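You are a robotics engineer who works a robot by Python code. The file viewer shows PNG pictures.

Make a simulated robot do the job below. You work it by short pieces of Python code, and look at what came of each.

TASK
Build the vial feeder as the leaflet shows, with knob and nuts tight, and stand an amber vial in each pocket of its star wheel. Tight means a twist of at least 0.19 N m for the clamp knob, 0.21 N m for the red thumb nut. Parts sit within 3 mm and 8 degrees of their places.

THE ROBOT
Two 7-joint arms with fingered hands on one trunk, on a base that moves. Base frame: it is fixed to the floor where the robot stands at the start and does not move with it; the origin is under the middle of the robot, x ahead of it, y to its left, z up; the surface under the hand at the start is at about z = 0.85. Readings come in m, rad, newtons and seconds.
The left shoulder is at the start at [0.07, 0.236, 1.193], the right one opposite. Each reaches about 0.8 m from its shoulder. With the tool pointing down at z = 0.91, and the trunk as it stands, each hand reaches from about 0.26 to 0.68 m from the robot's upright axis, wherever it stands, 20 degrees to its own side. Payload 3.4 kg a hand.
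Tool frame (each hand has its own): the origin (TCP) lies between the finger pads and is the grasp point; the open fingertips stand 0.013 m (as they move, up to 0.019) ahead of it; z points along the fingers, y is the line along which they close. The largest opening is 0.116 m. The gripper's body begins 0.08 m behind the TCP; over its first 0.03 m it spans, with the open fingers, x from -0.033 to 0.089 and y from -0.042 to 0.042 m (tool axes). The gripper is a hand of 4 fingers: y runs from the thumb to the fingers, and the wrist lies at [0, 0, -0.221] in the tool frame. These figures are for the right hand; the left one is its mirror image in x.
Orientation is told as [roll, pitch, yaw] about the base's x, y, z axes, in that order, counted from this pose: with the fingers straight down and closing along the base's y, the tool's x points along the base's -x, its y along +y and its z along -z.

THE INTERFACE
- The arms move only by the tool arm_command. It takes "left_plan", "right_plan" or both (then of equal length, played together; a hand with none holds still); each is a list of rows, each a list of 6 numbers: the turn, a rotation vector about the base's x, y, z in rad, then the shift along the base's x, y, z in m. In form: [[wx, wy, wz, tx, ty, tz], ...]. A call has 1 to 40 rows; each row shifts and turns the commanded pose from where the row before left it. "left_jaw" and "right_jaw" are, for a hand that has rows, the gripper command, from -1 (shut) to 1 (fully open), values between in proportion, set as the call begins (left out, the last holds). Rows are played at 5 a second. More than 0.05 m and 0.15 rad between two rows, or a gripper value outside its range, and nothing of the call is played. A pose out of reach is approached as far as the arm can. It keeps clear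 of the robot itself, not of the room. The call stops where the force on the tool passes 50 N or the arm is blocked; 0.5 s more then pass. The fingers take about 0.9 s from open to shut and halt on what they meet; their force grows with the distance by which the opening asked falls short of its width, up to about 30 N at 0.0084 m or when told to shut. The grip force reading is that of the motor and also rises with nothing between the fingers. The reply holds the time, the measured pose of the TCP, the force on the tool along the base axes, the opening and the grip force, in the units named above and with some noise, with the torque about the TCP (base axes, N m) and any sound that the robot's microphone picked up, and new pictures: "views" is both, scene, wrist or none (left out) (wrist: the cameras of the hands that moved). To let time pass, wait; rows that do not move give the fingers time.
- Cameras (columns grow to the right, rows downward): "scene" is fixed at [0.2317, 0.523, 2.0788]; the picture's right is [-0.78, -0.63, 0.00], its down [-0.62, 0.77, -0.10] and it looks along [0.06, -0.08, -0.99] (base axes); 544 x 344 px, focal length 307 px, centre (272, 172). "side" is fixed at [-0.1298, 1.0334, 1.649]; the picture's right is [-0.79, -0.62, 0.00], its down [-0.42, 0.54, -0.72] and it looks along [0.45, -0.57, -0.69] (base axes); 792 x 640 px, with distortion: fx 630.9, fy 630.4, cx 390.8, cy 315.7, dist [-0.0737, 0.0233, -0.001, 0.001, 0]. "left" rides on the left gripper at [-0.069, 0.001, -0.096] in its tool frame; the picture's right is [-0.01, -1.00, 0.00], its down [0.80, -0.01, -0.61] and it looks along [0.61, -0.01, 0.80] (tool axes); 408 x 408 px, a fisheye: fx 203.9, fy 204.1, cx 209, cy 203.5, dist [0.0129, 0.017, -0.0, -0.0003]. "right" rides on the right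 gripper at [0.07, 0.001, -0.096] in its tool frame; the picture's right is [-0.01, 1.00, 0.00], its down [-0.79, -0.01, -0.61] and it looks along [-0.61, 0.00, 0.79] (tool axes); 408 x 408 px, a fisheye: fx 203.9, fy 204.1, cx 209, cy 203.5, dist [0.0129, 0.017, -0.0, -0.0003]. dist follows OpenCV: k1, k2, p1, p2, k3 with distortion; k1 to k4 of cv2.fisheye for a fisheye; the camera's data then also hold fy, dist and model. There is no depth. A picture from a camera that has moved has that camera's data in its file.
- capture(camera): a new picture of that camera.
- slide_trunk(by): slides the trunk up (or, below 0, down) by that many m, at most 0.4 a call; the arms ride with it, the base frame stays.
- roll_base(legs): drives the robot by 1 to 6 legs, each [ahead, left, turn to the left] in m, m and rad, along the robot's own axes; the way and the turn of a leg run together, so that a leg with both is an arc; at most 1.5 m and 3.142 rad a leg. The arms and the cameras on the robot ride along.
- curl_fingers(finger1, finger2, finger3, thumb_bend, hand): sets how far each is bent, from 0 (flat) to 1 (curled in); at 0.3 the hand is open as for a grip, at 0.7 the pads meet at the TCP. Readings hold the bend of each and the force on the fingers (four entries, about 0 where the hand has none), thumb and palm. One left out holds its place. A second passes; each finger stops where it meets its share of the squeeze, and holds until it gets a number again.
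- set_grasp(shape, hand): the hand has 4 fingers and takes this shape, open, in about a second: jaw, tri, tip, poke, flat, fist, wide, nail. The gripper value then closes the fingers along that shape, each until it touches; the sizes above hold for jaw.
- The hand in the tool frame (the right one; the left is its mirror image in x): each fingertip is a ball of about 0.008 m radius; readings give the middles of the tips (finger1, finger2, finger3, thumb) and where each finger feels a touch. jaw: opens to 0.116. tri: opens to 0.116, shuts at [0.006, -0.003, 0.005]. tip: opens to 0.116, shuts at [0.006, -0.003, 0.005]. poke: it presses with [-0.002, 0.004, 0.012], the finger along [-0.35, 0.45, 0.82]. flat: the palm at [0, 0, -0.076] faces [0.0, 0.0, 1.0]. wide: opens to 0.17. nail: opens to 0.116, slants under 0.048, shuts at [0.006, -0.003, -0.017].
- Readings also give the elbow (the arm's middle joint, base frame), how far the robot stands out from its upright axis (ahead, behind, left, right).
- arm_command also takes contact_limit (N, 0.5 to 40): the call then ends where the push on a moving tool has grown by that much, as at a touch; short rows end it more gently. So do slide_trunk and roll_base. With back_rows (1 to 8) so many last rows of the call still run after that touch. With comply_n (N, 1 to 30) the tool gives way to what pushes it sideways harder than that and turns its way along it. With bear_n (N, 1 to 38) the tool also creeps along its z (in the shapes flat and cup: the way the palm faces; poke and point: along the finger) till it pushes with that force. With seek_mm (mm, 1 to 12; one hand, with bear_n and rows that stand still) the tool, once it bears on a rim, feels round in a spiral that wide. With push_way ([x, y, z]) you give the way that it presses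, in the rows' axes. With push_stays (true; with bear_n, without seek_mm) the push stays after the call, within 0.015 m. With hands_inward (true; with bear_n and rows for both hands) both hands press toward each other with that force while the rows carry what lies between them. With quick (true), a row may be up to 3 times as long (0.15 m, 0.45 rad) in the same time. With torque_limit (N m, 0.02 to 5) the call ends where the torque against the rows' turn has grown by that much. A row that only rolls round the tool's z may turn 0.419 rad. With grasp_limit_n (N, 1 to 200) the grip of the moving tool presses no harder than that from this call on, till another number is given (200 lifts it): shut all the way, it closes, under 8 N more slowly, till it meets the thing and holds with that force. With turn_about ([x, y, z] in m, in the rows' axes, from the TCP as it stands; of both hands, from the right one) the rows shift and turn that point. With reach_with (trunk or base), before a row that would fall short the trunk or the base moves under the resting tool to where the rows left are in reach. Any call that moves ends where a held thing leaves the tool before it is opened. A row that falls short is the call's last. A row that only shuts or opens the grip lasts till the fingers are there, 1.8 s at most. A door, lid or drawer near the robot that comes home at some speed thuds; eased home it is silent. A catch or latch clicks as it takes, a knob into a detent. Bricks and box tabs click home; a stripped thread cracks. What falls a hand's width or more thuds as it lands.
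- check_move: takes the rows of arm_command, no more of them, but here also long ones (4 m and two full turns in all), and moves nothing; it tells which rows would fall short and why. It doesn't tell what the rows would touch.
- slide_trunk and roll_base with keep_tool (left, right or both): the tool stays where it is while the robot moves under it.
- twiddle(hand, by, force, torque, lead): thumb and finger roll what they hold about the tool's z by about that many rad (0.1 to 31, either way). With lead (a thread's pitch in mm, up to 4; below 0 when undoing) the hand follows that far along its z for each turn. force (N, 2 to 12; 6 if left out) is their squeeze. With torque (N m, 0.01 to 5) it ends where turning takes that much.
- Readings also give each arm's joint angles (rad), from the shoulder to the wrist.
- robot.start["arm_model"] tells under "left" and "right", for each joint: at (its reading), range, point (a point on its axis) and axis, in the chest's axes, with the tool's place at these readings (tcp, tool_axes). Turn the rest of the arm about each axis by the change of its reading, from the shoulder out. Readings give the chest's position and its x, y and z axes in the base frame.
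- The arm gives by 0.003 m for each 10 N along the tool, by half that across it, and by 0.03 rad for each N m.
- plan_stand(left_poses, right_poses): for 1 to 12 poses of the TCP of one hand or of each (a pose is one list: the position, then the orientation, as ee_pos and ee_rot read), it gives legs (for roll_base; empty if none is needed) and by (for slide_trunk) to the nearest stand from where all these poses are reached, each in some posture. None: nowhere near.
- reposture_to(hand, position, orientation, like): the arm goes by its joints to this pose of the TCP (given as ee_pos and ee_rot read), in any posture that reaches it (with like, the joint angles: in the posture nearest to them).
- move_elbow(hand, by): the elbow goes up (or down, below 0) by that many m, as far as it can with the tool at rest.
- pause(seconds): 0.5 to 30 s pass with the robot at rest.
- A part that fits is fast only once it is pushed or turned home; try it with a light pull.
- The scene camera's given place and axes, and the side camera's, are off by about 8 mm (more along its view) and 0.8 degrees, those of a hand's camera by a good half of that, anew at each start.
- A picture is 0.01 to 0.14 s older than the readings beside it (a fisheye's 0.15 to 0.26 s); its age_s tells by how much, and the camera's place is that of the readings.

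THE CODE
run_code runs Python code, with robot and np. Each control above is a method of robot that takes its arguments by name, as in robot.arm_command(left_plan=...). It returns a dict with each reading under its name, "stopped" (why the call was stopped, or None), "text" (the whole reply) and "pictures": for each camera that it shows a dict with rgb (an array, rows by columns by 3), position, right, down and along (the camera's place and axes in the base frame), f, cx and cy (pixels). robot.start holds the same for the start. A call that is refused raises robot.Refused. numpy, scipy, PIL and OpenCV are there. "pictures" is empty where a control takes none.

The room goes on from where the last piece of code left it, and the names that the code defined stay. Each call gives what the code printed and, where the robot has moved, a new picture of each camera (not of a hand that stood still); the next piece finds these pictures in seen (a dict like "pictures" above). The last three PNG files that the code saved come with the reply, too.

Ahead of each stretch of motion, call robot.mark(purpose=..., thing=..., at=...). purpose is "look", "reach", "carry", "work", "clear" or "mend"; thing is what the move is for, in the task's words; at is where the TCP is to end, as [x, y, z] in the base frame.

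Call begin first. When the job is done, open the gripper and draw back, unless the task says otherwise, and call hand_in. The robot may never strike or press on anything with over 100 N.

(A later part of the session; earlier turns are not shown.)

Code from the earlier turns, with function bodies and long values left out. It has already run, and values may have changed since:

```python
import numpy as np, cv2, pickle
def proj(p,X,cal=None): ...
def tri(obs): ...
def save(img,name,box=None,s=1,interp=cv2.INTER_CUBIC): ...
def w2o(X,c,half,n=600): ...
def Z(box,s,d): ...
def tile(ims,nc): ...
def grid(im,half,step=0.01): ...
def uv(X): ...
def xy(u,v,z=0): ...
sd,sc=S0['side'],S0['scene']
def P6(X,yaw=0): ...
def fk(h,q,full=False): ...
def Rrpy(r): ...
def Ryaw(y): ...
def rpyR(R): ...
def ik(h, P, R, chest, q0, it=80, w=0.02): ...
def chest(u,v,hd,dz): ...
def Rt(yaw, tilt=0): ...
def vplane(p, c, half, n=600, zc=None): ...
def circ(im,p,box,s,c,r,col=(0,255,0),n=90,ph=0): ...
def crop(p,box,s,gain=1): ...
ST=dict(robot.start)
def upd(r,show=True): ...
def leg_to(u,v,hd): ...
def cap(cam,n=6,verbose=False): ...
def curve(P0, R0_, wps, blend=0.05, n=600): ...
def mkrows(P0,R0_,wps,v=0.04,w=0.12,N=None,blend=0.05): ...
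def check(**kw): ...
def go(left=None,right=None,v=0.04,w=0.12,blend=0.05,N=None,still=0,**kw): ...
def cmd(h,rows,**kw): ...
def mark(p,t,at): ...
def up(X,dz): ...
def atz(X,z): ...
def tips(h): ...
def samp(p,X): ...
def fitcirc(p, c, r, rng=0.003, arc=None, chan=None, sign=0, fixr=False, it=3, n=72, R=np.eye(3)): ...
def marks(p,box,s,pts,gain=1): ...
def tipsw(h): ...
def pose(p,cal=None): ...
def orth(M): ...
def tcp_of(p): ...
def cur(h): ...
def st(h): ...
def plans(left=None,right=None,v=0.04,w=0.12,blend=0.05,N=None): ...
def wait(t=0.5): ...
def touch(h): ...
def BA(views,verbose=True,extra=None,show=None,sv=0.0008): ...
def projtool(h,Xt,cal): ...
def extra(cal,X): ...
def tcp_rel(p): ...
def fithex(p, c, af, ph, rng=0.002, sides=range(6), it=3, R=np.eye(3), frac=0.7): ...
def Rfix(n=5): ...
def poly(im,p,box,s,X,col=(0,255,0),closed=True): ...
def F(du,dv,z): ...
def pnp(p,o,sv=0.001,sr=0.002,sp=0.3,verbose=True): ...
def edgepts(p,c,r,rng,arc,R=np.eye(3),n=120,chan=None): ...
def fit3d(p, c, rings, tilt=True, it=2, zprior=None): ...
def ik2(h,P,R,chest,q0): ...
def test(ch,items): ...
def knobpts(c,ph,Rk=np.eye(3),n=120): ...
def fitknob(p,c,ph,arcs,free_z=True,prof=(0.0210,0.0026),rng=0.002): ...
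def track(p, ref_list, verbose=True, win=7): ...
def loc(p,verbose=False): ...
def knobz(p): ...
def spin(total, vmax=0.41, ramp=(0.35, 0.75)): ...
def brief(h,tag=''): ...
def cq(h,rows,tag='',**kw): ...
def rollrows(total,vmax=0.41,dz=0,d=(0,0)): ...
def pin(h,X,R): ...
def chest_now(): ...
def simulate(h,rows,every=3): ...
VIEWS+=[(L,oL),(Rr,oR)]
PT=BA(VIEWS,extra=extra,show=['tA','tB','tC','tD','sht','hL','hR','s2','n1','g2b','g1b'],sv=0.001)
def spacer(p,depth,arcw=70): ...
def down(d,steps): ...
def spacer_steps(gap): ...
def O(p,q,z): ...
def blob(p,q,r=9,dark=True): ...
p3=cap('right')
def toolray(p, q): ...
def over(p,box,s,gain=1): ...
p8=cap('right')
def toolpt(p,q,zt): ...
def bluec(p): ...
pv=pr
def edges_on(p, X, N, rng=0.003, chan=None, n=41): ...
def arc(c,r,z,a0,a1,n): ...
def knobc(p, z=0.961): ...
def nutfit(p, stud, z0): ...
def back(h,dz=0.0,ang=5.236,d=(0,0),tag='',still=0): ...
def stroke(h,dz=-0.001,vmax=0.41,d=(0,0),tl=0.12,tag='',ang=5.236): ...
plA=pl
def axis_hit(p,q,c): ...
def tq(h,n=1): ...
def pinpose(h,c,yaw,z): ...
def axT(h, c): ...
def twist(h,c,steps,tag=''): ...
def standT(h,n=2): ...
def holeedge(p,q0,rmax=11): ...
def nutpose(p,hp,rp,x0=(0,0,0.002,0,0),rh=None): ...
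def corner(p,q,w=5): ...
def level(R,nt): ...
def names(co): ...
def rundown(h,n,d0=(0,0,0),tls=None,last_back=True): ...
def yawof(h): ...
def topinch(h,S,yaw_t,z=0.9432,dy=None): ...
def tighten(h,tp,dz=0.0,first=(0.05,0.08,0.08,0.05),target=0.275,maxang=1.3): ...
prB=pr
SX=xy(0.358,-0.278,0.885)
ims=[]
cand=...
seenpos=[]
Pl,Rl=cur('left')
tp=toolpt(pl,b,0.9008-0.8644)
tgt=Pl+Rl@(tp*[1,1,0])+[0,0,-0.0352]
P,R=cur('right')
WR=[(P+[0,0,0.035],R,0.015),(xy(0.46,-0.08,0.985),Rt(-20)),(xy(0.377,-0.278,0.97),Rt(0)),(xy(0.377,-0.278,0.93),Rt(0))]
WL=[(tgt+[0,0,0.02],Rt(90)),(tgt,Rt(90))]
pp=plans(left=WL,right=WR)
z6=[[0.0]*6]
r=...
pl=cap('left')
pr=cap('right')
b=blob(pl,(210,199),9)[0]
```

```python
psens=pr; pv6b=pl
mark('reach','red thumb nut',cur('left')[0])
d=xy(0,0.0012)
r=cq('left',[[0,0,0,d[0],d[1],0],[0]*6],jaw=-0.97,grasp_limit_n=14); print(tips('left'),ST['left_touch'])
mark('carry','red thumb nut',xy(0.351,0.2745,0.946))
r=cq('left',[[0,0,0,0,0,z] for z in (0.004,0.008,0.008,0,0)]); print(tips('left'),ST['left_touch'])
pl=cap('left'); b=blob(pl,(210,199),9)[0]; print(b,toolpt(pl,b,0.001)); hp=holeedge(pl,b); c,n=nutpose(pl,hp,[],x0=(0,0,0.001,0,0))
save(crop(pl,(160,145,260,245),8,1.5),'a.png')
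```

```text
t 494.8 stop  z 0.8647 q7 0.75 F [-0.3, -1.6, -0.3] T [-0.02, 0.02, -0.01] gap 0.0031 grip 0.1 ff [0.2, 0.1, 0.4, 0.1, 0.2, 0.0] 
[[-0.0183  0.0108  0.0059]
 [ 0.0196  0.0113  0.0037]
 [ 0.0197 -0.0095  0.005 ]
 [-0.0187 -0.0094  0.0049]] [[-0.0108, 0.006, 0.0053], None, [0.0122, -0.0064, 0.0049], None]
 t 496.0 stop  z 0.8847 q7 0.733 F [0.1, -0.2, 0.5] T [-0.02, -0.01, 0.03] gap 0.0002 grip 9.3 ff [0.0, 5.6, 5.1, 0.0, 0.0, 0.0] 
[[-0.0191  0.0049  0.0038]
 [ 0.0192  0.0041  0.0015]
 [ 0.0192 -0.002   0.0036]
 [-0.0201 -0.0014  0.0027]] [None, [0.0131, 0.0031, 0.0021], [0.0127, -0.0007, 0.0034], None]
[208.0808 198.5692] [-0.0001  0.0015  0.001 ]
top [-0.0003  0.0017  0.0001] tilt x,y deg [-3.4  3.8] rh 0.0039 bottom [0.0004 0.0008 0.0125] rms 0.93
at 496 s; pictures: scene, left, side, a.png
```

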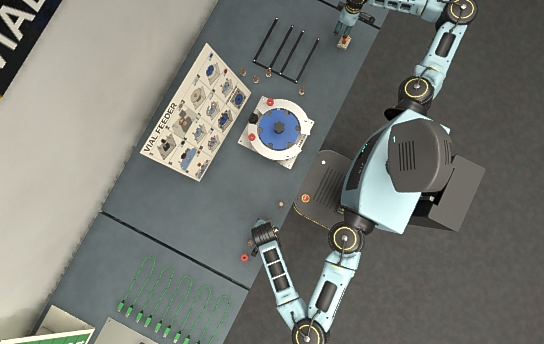

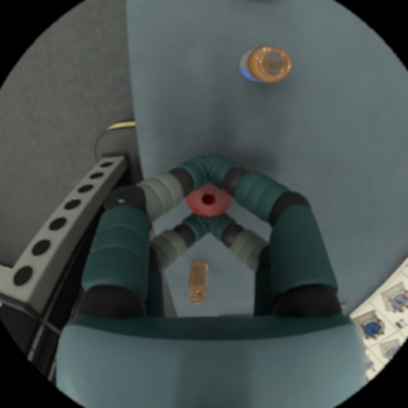

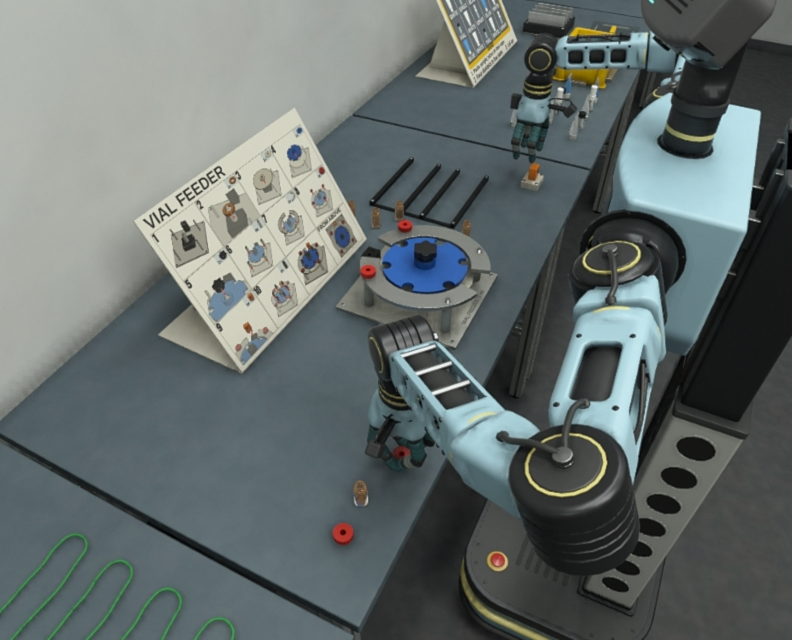

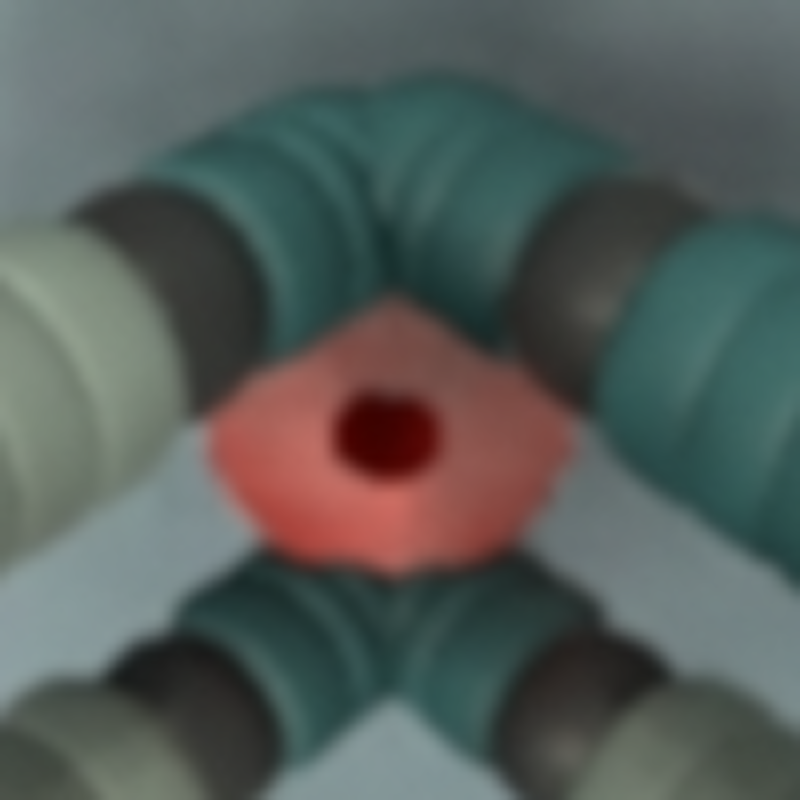

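```python
SC=PT['tC']*[1,1,0]
WL=[(xy(0.32,0.545,0.955),Rt(100)),(xy(0.375,0.43,0.975),Rt(125)),(xy(0.351,0.2745,0.975),Rt(157),0.02),(xy(0.351,0.2745,0.955),Rt(157))]
check(left=WL); simulate('left',plans(left=WL)['left_plan'],3)
```

```text
16 rows; every row is in reach
left fingertips at the last pose, as now bent (base frame): [[0.269, 0.34, 0.95], [0.306, 0.332, 0.952], [0.307, 0.338, 0.951], [0.269, 0.346, 0.951]]
0 tcp [0.304 0.56  0.892] wr [0.305 0.56  1.114] elb [0.07 0.73 1.2 ] q [ 1.21  1.76 -1.56  2.44 -1.79  1.3   0.75] 0.0
3 tcp [0.329 0.525 0.954] wr [0.329 0.525 1.176] elb [0.11 0.73 1.19] q [ 1.34  1.62 -1.41  2.45 -1.61  1.52  1.07] 0.0
6 tcp [0.36  0.459 0.97 ] wr [0.36  0.459 1.191] elb [0.19 0.71 1.18] q [ 1.38  1.3  -1.38  2.37 -1.6   1.61  1.57] 0.0
9 tcp [0.368 0.388 0.975] wr [0.368 0.388 1.196] elb [0.26 0.67 1.17] q [ 1.41  1.   -1.39  2.3  -1.6   1.66  2.06] 0.0
12 tcp [0.357 0.316 0.975] wr [0.357 0.316 1.196] elb [0.31 0.62 1.17] q [ 1.43  0.73 -1.42  2.24 -1.62  1.68  2.54] 0.0
15 tcp [0.351 0.274 0.955] wr [0.351 0.275 1.176] elb [0.33 0.58 1.16] q [ 1.41  0.57 -1.48  2.17 -1.68  1.65  2.77] 0.0
at 496 s; pictures: scene, side
```

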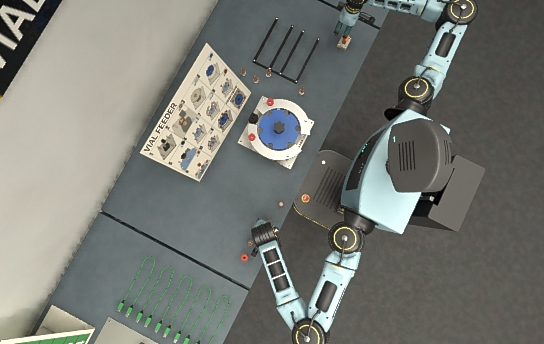

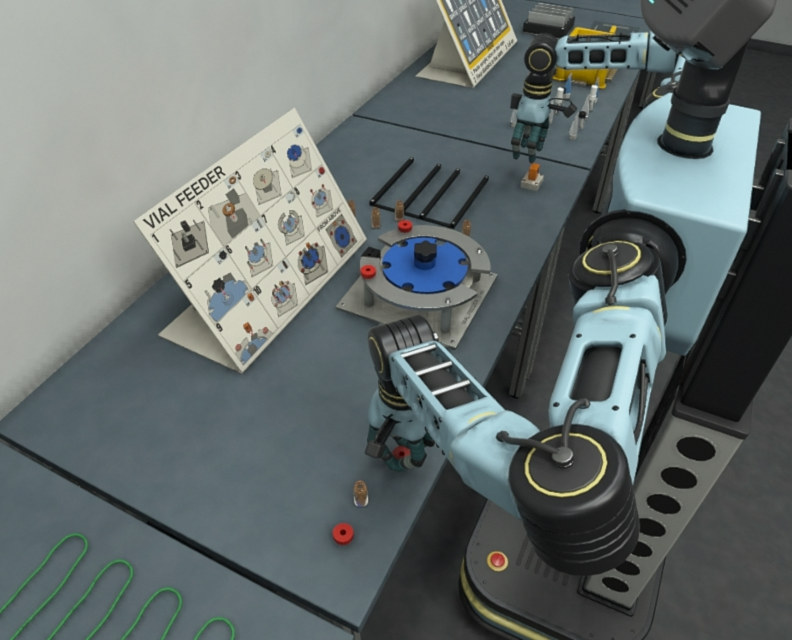

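```python
WL=[(xy(0.32,0.545,0.955),Rt(100)),(xy(0.375,0.43,0.975),Rt(125)),(xy(0.351,0.2745,0.975),Rt(152),0.02),(xy(0.351,0.2745,0.955),Rt(152))]
go(left=WL,still=2)
pl=cap('left'); b=blob(pl,(209,199),9)[0]; print(b,toolpt(pl,b,0.001)); hp=holeedge(pl,b); c,n=nutpose(pl,hp,[],x0=(0,0,0.001,0,0)); print(tips('left'))
M={k:PT[k] for k in ['tA','tB','tC','tD','pNL','pNR','pFL','pFR','hL','hR','bC']}
save(marks(pl,(0,0,408,408),2.5,M,1.2),'a.png'); save(crop(pl,(160,145,260,245),8,1.5),'b.png')
```

```text
t 499.5 stopped: None
left uvz [0.3525 0.2741 0.9557] rpy [ -0.4   0.2 151.9] (ee-cam [-0.0005 -0.0003  0.0002] ) F [-0.9, 0.7, 0.3] T [-0.05, -0.01, 0.0] gap 0.0002 grip 13.6 ff [0.0, 0.1, 0.1, 0.1, 0.0, 0.0] 
   q [1.398, 0.559, -1.471, 2.175, -1.695, 1.663, 2.691] elb [0.33 0.58 1.15]
[210.0669 198.7022] [0.     0.0003 0.001 ]
top [-0.0004  0.0009  0.    ] tilt x,y deg [-1.1  1. ] rh 0.0041 bottom [-0.0002  0.0006  0.0125] rms 0.8
[[-0.0184  0.005   0.0052]
 [ 0.019   0.0036  0.0022]
 [ 0.0194 -0.0034  0.0034]
 [-0.0203 -0.0006  0.0021]]
at 500 s; pictures: scene, left, side, a.png, b.png
```

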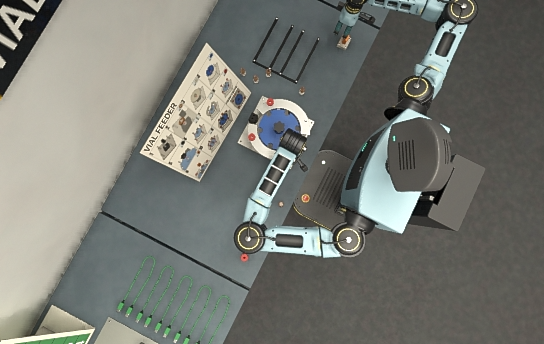

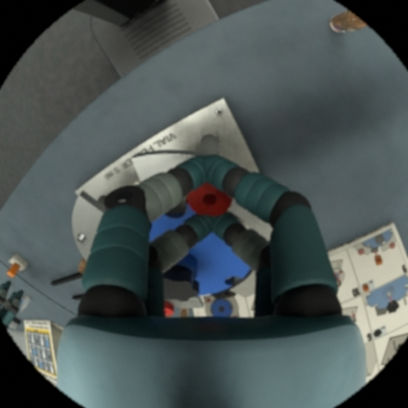

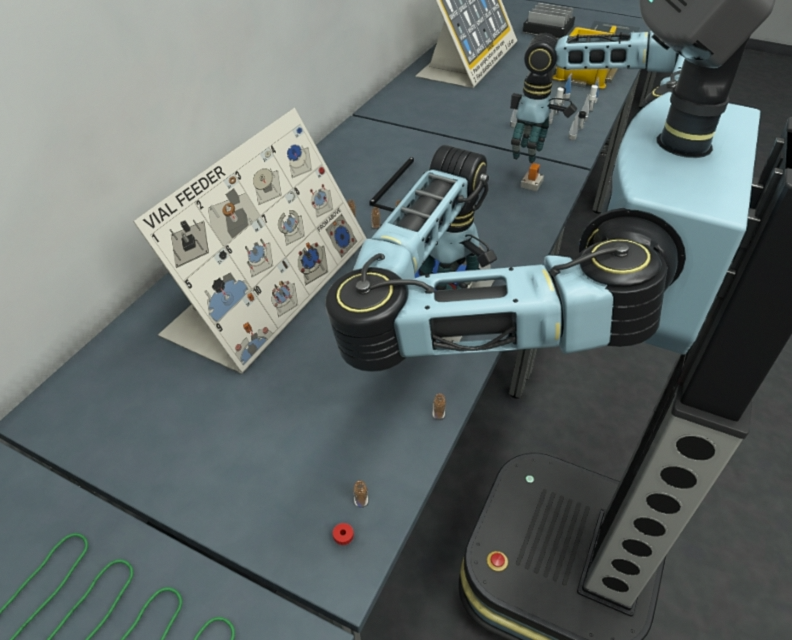

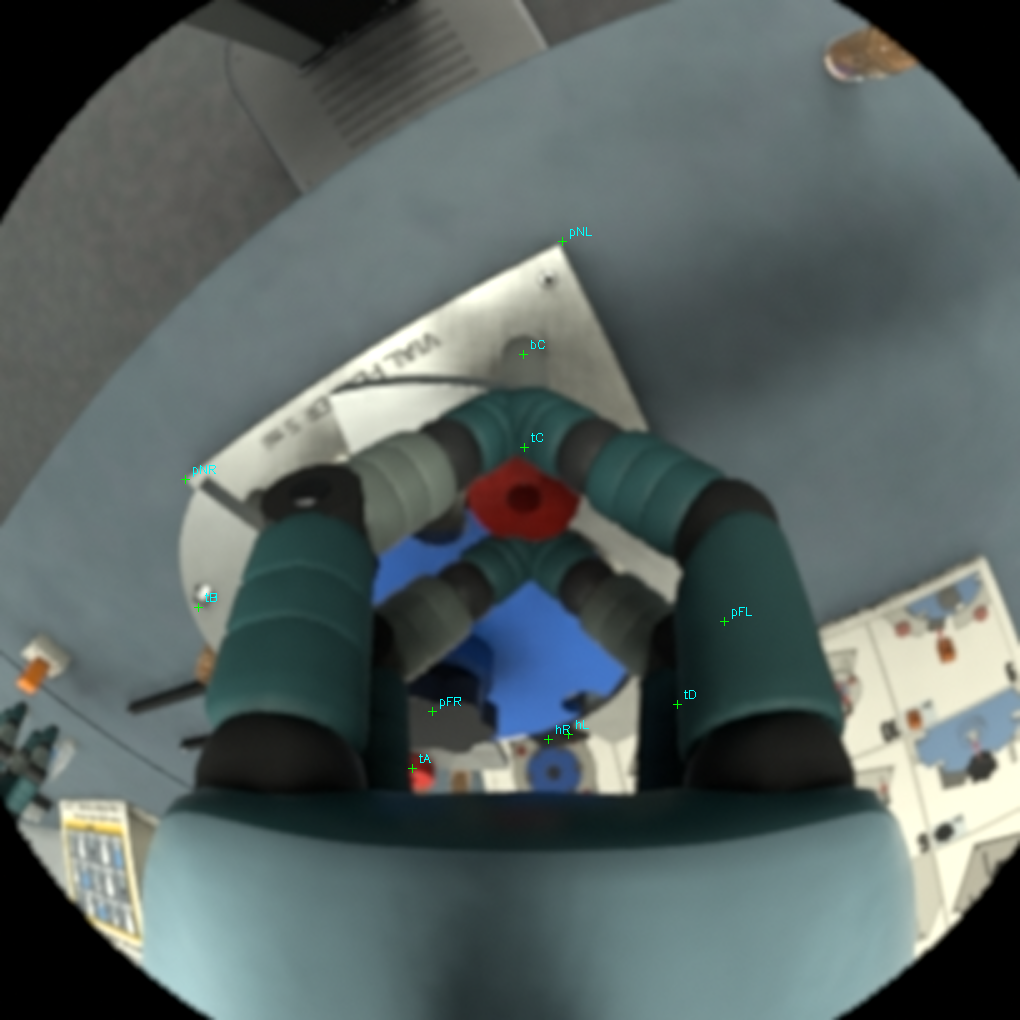

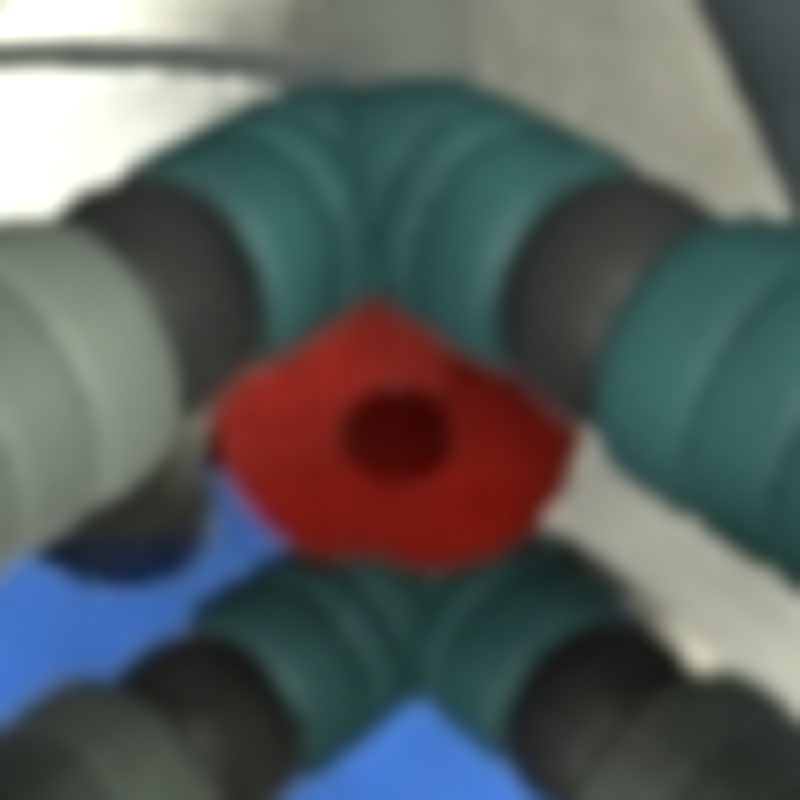

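```python
r=cq('left',down(xy(-0.001,0.0004),[0.003,0.002,0.001,0.001,0.001,0.001,0.001,0.001,0.001,0.001,0.001]),contact_limit=1.8)
st('left')
pl=cap('left'); b=blob(pl,(209,199),9)[0]; print(b,toolpt(pl,b,0.001)); hp=holeedge(pl,b); c,n=nutpose(pl,hp,[],x0=(0,0,0.001,0,0)); print(tips('left'))
save(crop(pl,(160,145,260,245),8,1.5),'b.png')
```

```text
t 501.3 stop stopped in row 6 (left hand): the force on the tool changed by as much z 0.9466 q7 2.691 F [2.9, -0.3, -0.6] T [0.03, 0.01, 0.02] gap 0.0002 grip 11.7 ff [0.0, 0.1, 0.1, 0.0, 0.0, 0.0] 
   {'stopped in row 6 (left hand)': "the force on the tool changed by as much as was asked; the commanded pose now lies on the row's line, as far along as the tool got"}
left uvz [0.351  0.2755 0.9484] rpy [ -0.4   0.2 151.9] (ee-cam [ 0.0016 -0.0009 -0.0018] ) F [2.9, -0.3, -0.6] T [0.03, 0.01, 0.02] gap 0.0002 grip 11.7 ff [0.0, 0.1, 0.1, 0.0, 0.0, 0.0] 
   q [1.384, 0.564, -1.485, 2.18, -1.717, 1.651, 2.691] elb [0.33 0.58 1.15]
[210.4188 198.1364] [-0.0004  0.0001  0.001 ]
top [-0.0001  0.0009  0.0007] tilt x,y deg [-4.4 -0.8] rh 0.00408 bottom [0.0008 0.0011 0.0131] rms 0.58
[[-0.0196  0.0059  0.0054]
 [ 0.019   0.0036  0.0022]
 [ 0.0194 -0.0034  0.0034]
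 [-0.0203 -0.0006  0.0021]]
at 501 s; pictures: scene, left, side, b.png
```

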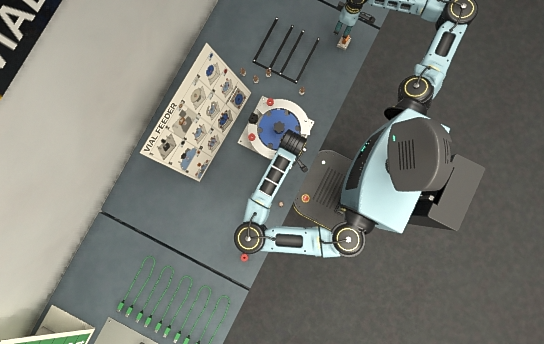

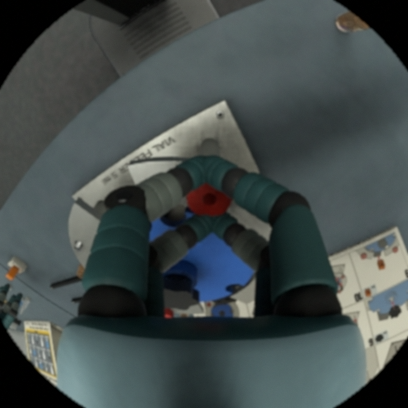

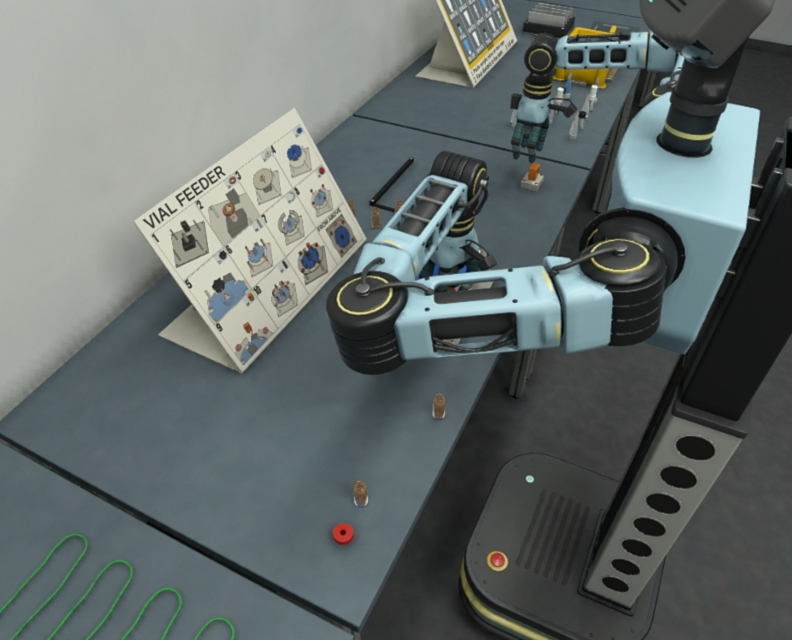

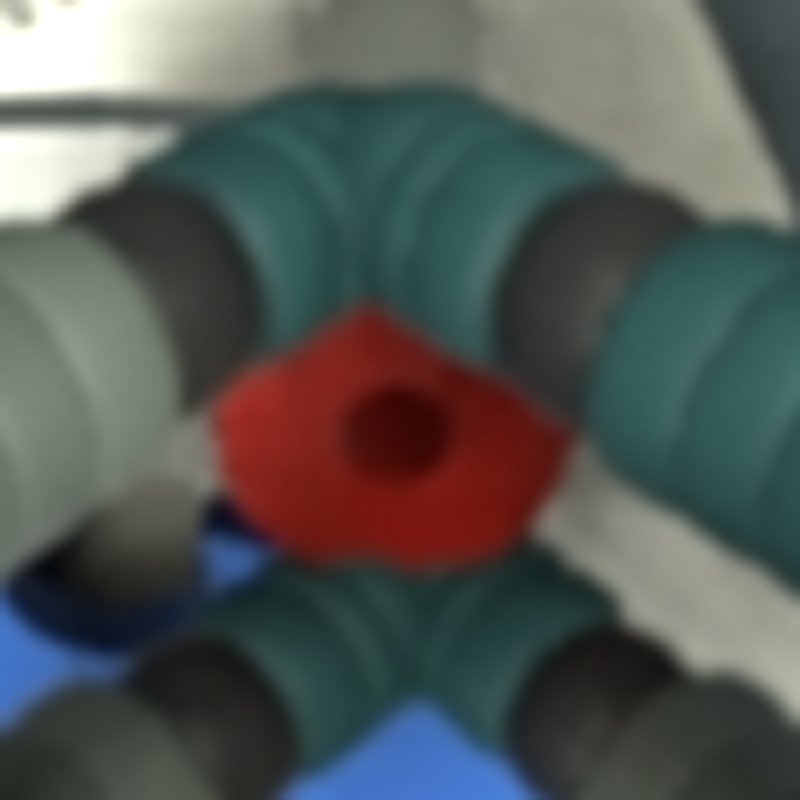

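```python
mark('work','red thumb nut',xy(0.351,0.2745,0.9435))
d=xy(0.0007,-0.0002)
r=cq('left',[[0,0,0,d[0],d[1],0]]+[[0]*6]*3+rollrows(-5.236,0.33),bear_n=2.5,torque_limit=0.12)
st('left'); print(tips('left'))
pl=cap('left'); b=blob(pl,(209,199),9)[0]; print(b,toolpt(pl,b,0.001)); hp=holeedge(pl,b); c,n=nutpose(pl,hp,[],x0=(0,0,0.001,0,0))
save(crop(pl,(160,145,260,245),8,1.5),'b.png')
```

```text
t 506.2 stop  z 0.9441 q7 -2.541 F [0.6, 1.8, 1.7] T [-0.07, 0.02, 0.03] gap 0.0002 grip 13.7 ff [0.0, 0.1, 0.0, 0.1, 0.0, 0.0] 
left uvz [0.3496 0.2741 0.945 ] rpy [  -0.1   -0.  -148.2] (ee-cam [ 0.0018 -0.0006 -0.0009] ) F [0.6, 1.8, 1.7] T [-0.07, 0.02, 0.03] gap 0.0002 grip 13.7 ff [0.0, 0.1, 0.0, 0.1, 0.0, 0.0] 
   q [1.503, 0.565, -1.6, 2.173, -1.658, 1.55, -2.541] elb [0.33 0.58 1.17]
[[-0.0196  0.0059  0.0054]
 [ 0.0188  0.0014  0.0009]
 [ 0.0189 -0.0052  0.0043]
 [-0.0201  0.0003  0.0019]]
[210.0105 198.7447] [0.0001 0.0003 0.001 ]
top [-0.0004  0.0002  0.0004] tilt x,y deg [-4.3  0.3] rh 0.00389 bottom [0.0006 0.0002 0.0128] rms 0.78
at 506 s; pictures: scene, left, side, b.png
```

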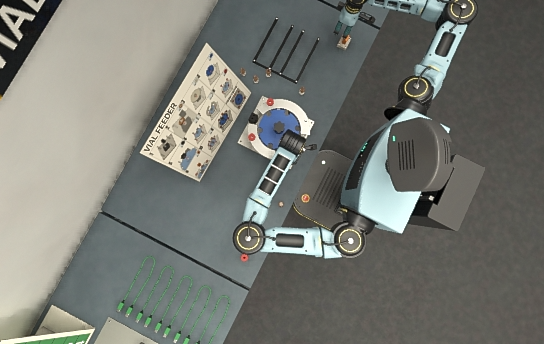

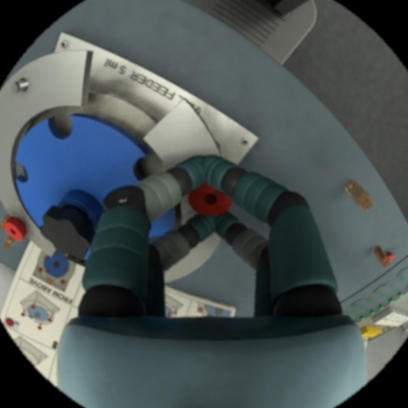

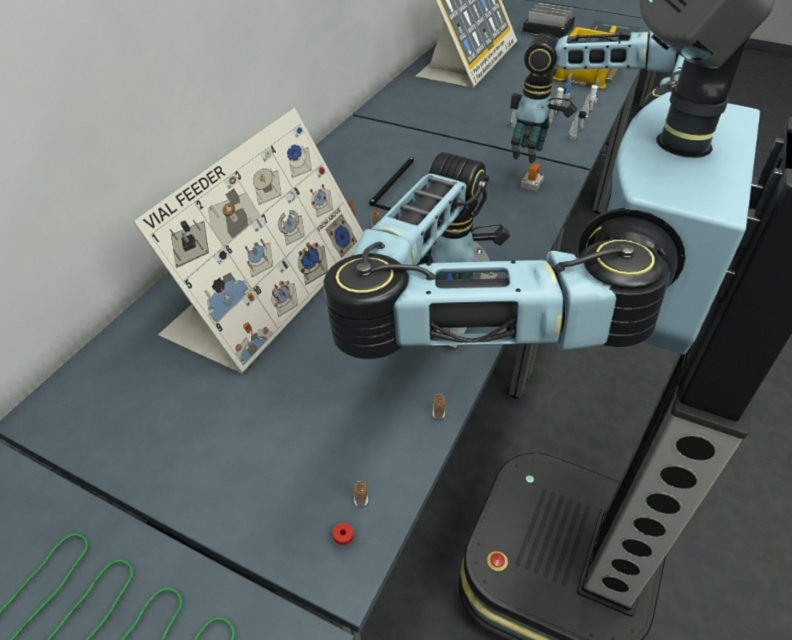

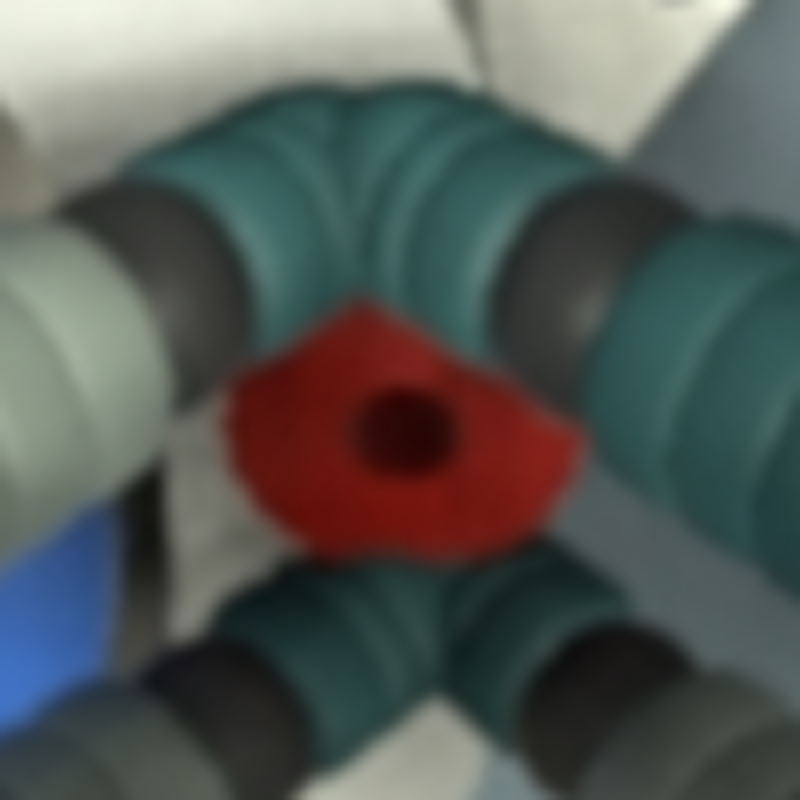

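```python
back('left',still=2,tag='0'); st('left')
pl=cap('left'); b=blob(pl,(209,200),9)[0]; P,R=cur('left'); zt=0.5*(P[2]+ST['left_ee_pos'][2])-0.9446; tp=toolpt(pl,b,zt); print(b,tp,axis_hit(pl,b,SC))
save(crop(pl,(160,145,260,245),8,1.5),'b.png')
```

```text
0 back t 510.6 stop  z 0.9425 q7 2.681 F [-0.6, -0.2, -0.4] T [-0.02, 0.01, -0.02] gap 0.02 grip 0.1 ff [0.0, 0.0, 0.0, 0.1, 0.0, 0.0] 
left uvz [0.3519 0.275  0.9428] rpy [ -0.4   0.  152.1] (ee-cam [-0.0003 -0.0019 -0.0003] ) F [-0.6, -0.2, -0.4] T [-0.02, 0.01, -0.02] gap 0.02 grip 0.1 ff [0.0, 0.0, 0.0, 0.1, 0.0, 0.0] 
   q [1.3, 0.552, -1.422, 2.171, -1.765, 1.707, 2.681] elb [0.33 0.58 1.13]
[209.8139 199.7012] [-0.0014  0.0004 -0.0019] (array([0.3512, 0.2749, 0.9437]), array([0.0002, 0.0004]))
at 511 s; pictures: scene, left, side, b.png
```

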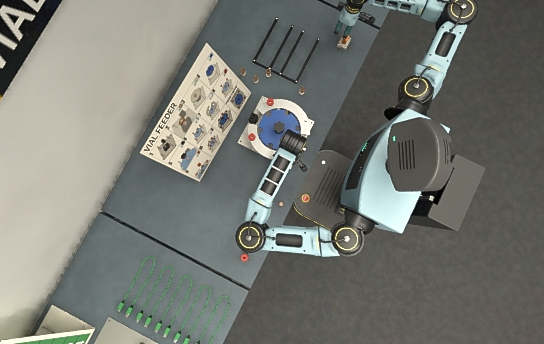

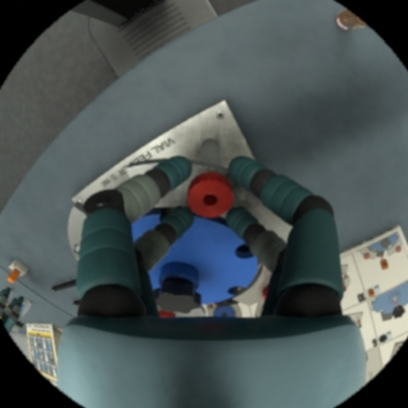

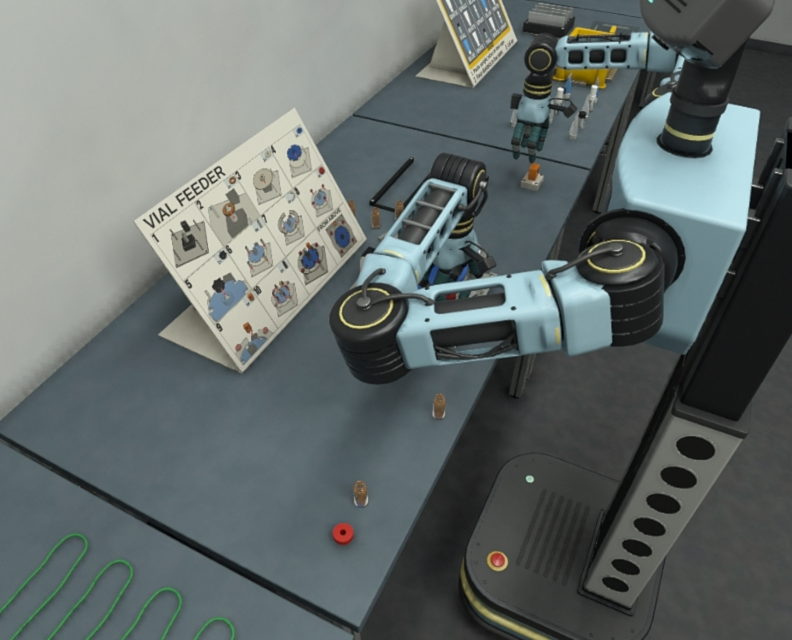

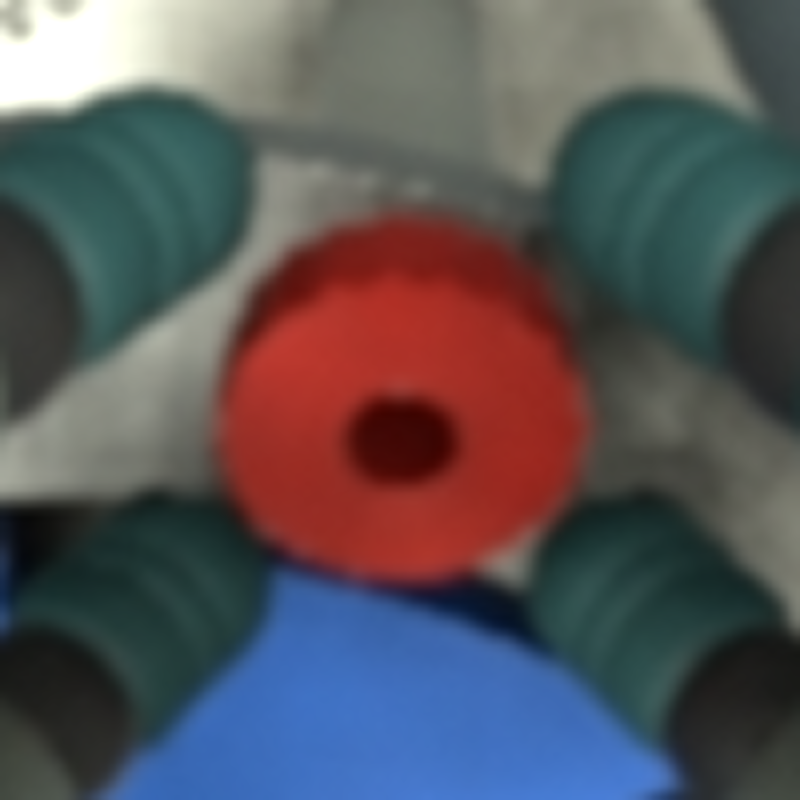

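```python
res=rundown('left',5,xy(-0.0005,0.0002,0.0009),tls=[0.1,0.1,0.09,0.07,0.07],last_back=False); print(res)
st('left'); print(tips('left'))
pl=cap('left'); save(crop(pl,(160,145,260,245),8,1.5),'b.png')
```

```text
fwd0 t 514.4 stop  z 0.9434 q7 -2.538 F [2.3, 0.3, 0.3] T [-0.01, 0.01, 0.05] gap 0.0 grip 9.3 ff [0.1, 0.0, 0.0, 0.1, 0.0, 0.0] 
0 back t 518.8 stop  z 0.945 q7 2.67 F [0.5, 0.5, -0.5] T [0.02, 0.0, 0.0] gap 0.0205 grip 0.1 ff [0.1, 0.0, 0.1, 0.1, 0.0, 0.0] 
fwd1 t 523.2 stop  z 0.943 q7 -2.543 F [2.5, -1.6, 0.1] T [-0.03, -0.04, 0.02] gap 0.0 grip 11.7 ff [0.1, 0.0, 0.0, 0.0, 0.0, 0.0] 
1 back t 527.5 stop  z 0.9443 q7 2.67 F [-0.3, 0.5, -0.1] T [-0.02, -0.02, 0.01] gap 0.0202 grip 0.0 ff [0.1, 0.0, 0.0, 0.0, 0.0, 0.0] 
fwd2 t 531.9 stop  z 0.9419 q7 -2.548 F [2.5, -1.0, -0.1] T [-0.01, 0.03, 0.01] gap 0.0003 grip 12.2 ff [12.1, 0.1, 0.0, 0.0, 0.0, 0.0] 
2 back t 536.7 stop  z 0.9441 q7 2.667 F [-0.4, -1.0, 0.6] T [-0.03, 0.0, 0.0] gap 0.0214 grip 0.0 ff [0.0, 0.1, 0.0, 0.0, 0.0, 0.0] 
fwd3 t 541.1 stop  z 0.9429 q7 -2.55 F [0.5, -3.0, 0.7] T [-0.01, 0.01, 0.04] gap 0.0 grip 12.0 ff [0.1, 0.1, 0.1, 0.0, 0.0, 0.0] 
3 back t 545.6 stop  z 0.9448 q7 2.669 F [0.3, 0.0, -0.3] T [0.02, 0.0, 0.04] gap 0.0213 grip 0.0 ff [0.0, 0.0, 0.0, 0.1, 0.0, 0.0] 
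fwd4 t 550.4 stop stopped in row 16 (left hand): the torque grew by the amount asked; th z 0.946 q7 -2.55 F [0.3, -3.2, 2.1] T [-0.01, -0.01, 0.06] gap 0.0 grip 12.4 ff [0.1, 0.0, 0.0, 0.0, 0.0, 0.0] 
   {'stopped in row 16 (left hand)': 'the torque grew by the amount asked; the commanded pose is now the measured one'}
torque
left uvz [0.3516 0.274  0.9456] rpy [  -0.1    0.  -148.4] (ee-cam [-0.0009  0.0004  0.0004] ) F [0.3, -3.2, 2.1] T [-0.01, -0.01, 0.06] gap 0.0 grip 12.4 ff [0.1, 0.0, 0.0, 0.0, 0.0, 0.0] 
   q [1.477, 0.572, -1.592, 2.175, -1.679, 1.555, -2.55] elb [0.33 0.58 1.18]
[[-0.0195  0.008   0.0051]
 [ 0.0195 -0.001   0.0019]
 [ 0.0178 -0.007   0.0063]
 [-0.0186  0.0001  0.0013]]
at 550 s; pictures: scene, left, side, b.png
```

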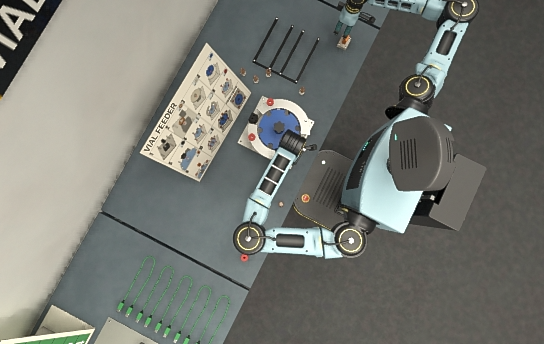

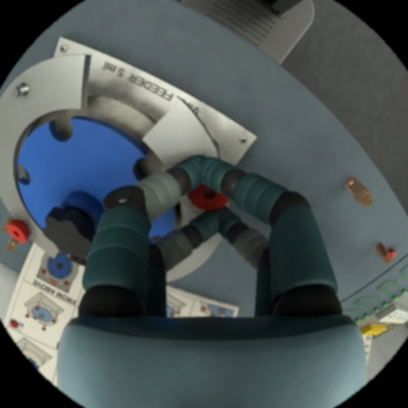

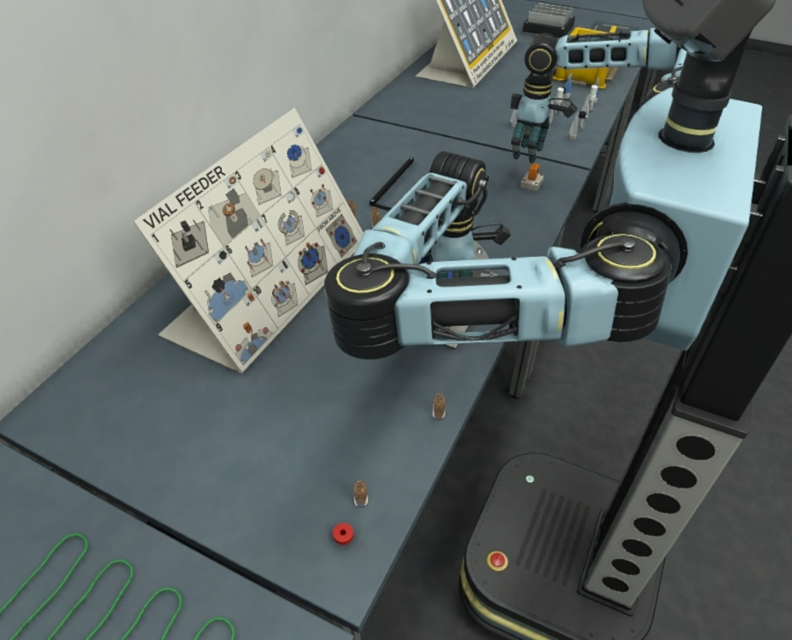

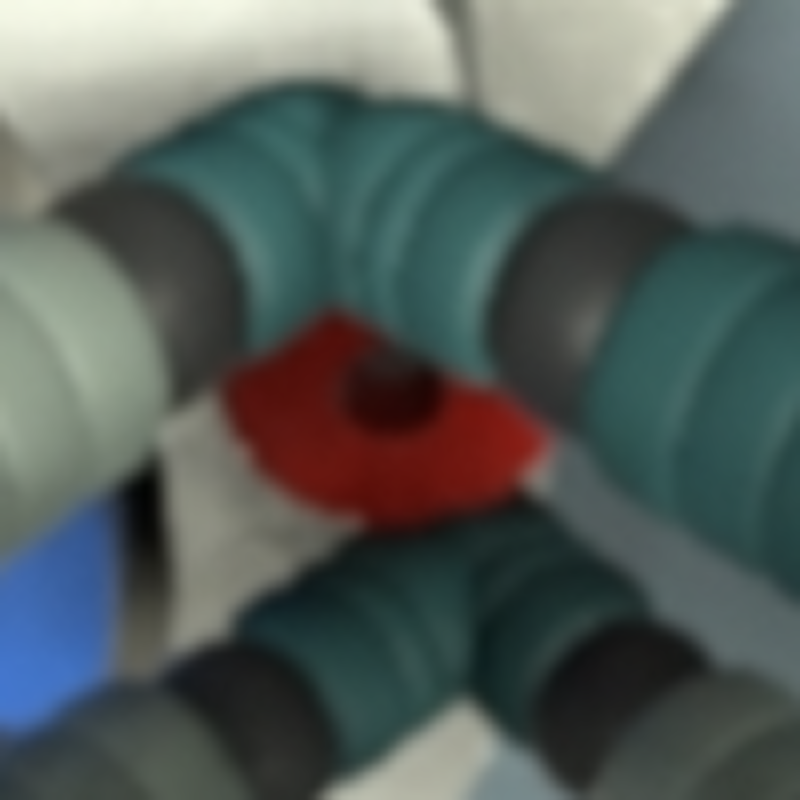

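```python
mark('work','red thumb nut',pinpose('left',SC,-70,0.9432)[0])
pl,tp=topinch('left',SC,-70,z=0.9438)
save(crop(pl,(140,120,280,240),7,1.4),'a.png')
```

```text
t 553.7 stop  z 0.9423 q7 -1.189 F [-1.1, -0.7, 0.1] T [-0.03, -0.01, 0.05] gap 0.0408 grip 0.1 ff [0.0, 0.1, 0.0, 0.1, 0.0, 0.0] 
left uvz [0.3438 0.2935 0.9435] rpy [  0.2   0.2 -69.8] (ee-cam [ 0.0009  0.0005 -0.0012] ) F [-1.1, -0.7, 0.1] T [-0.03, -0.01, 0.05] gap 0.0408 grip 0.1 ff [0.0, 0.1, 0.0, 0.1, 0.0, 0.0] 
   q [1.412, 0.642, -1.548, 2.238, -1.721, 1.595, -1.189] elb [0.32 0.6  1.17]
[210.3549 168.8716] [-0.019   0.0002  0.003 ] (array([0.351 , 0.2745, 0.9429]), array([0., 0.]))
at 554 s; pictures: scene, left, side, a.png
```

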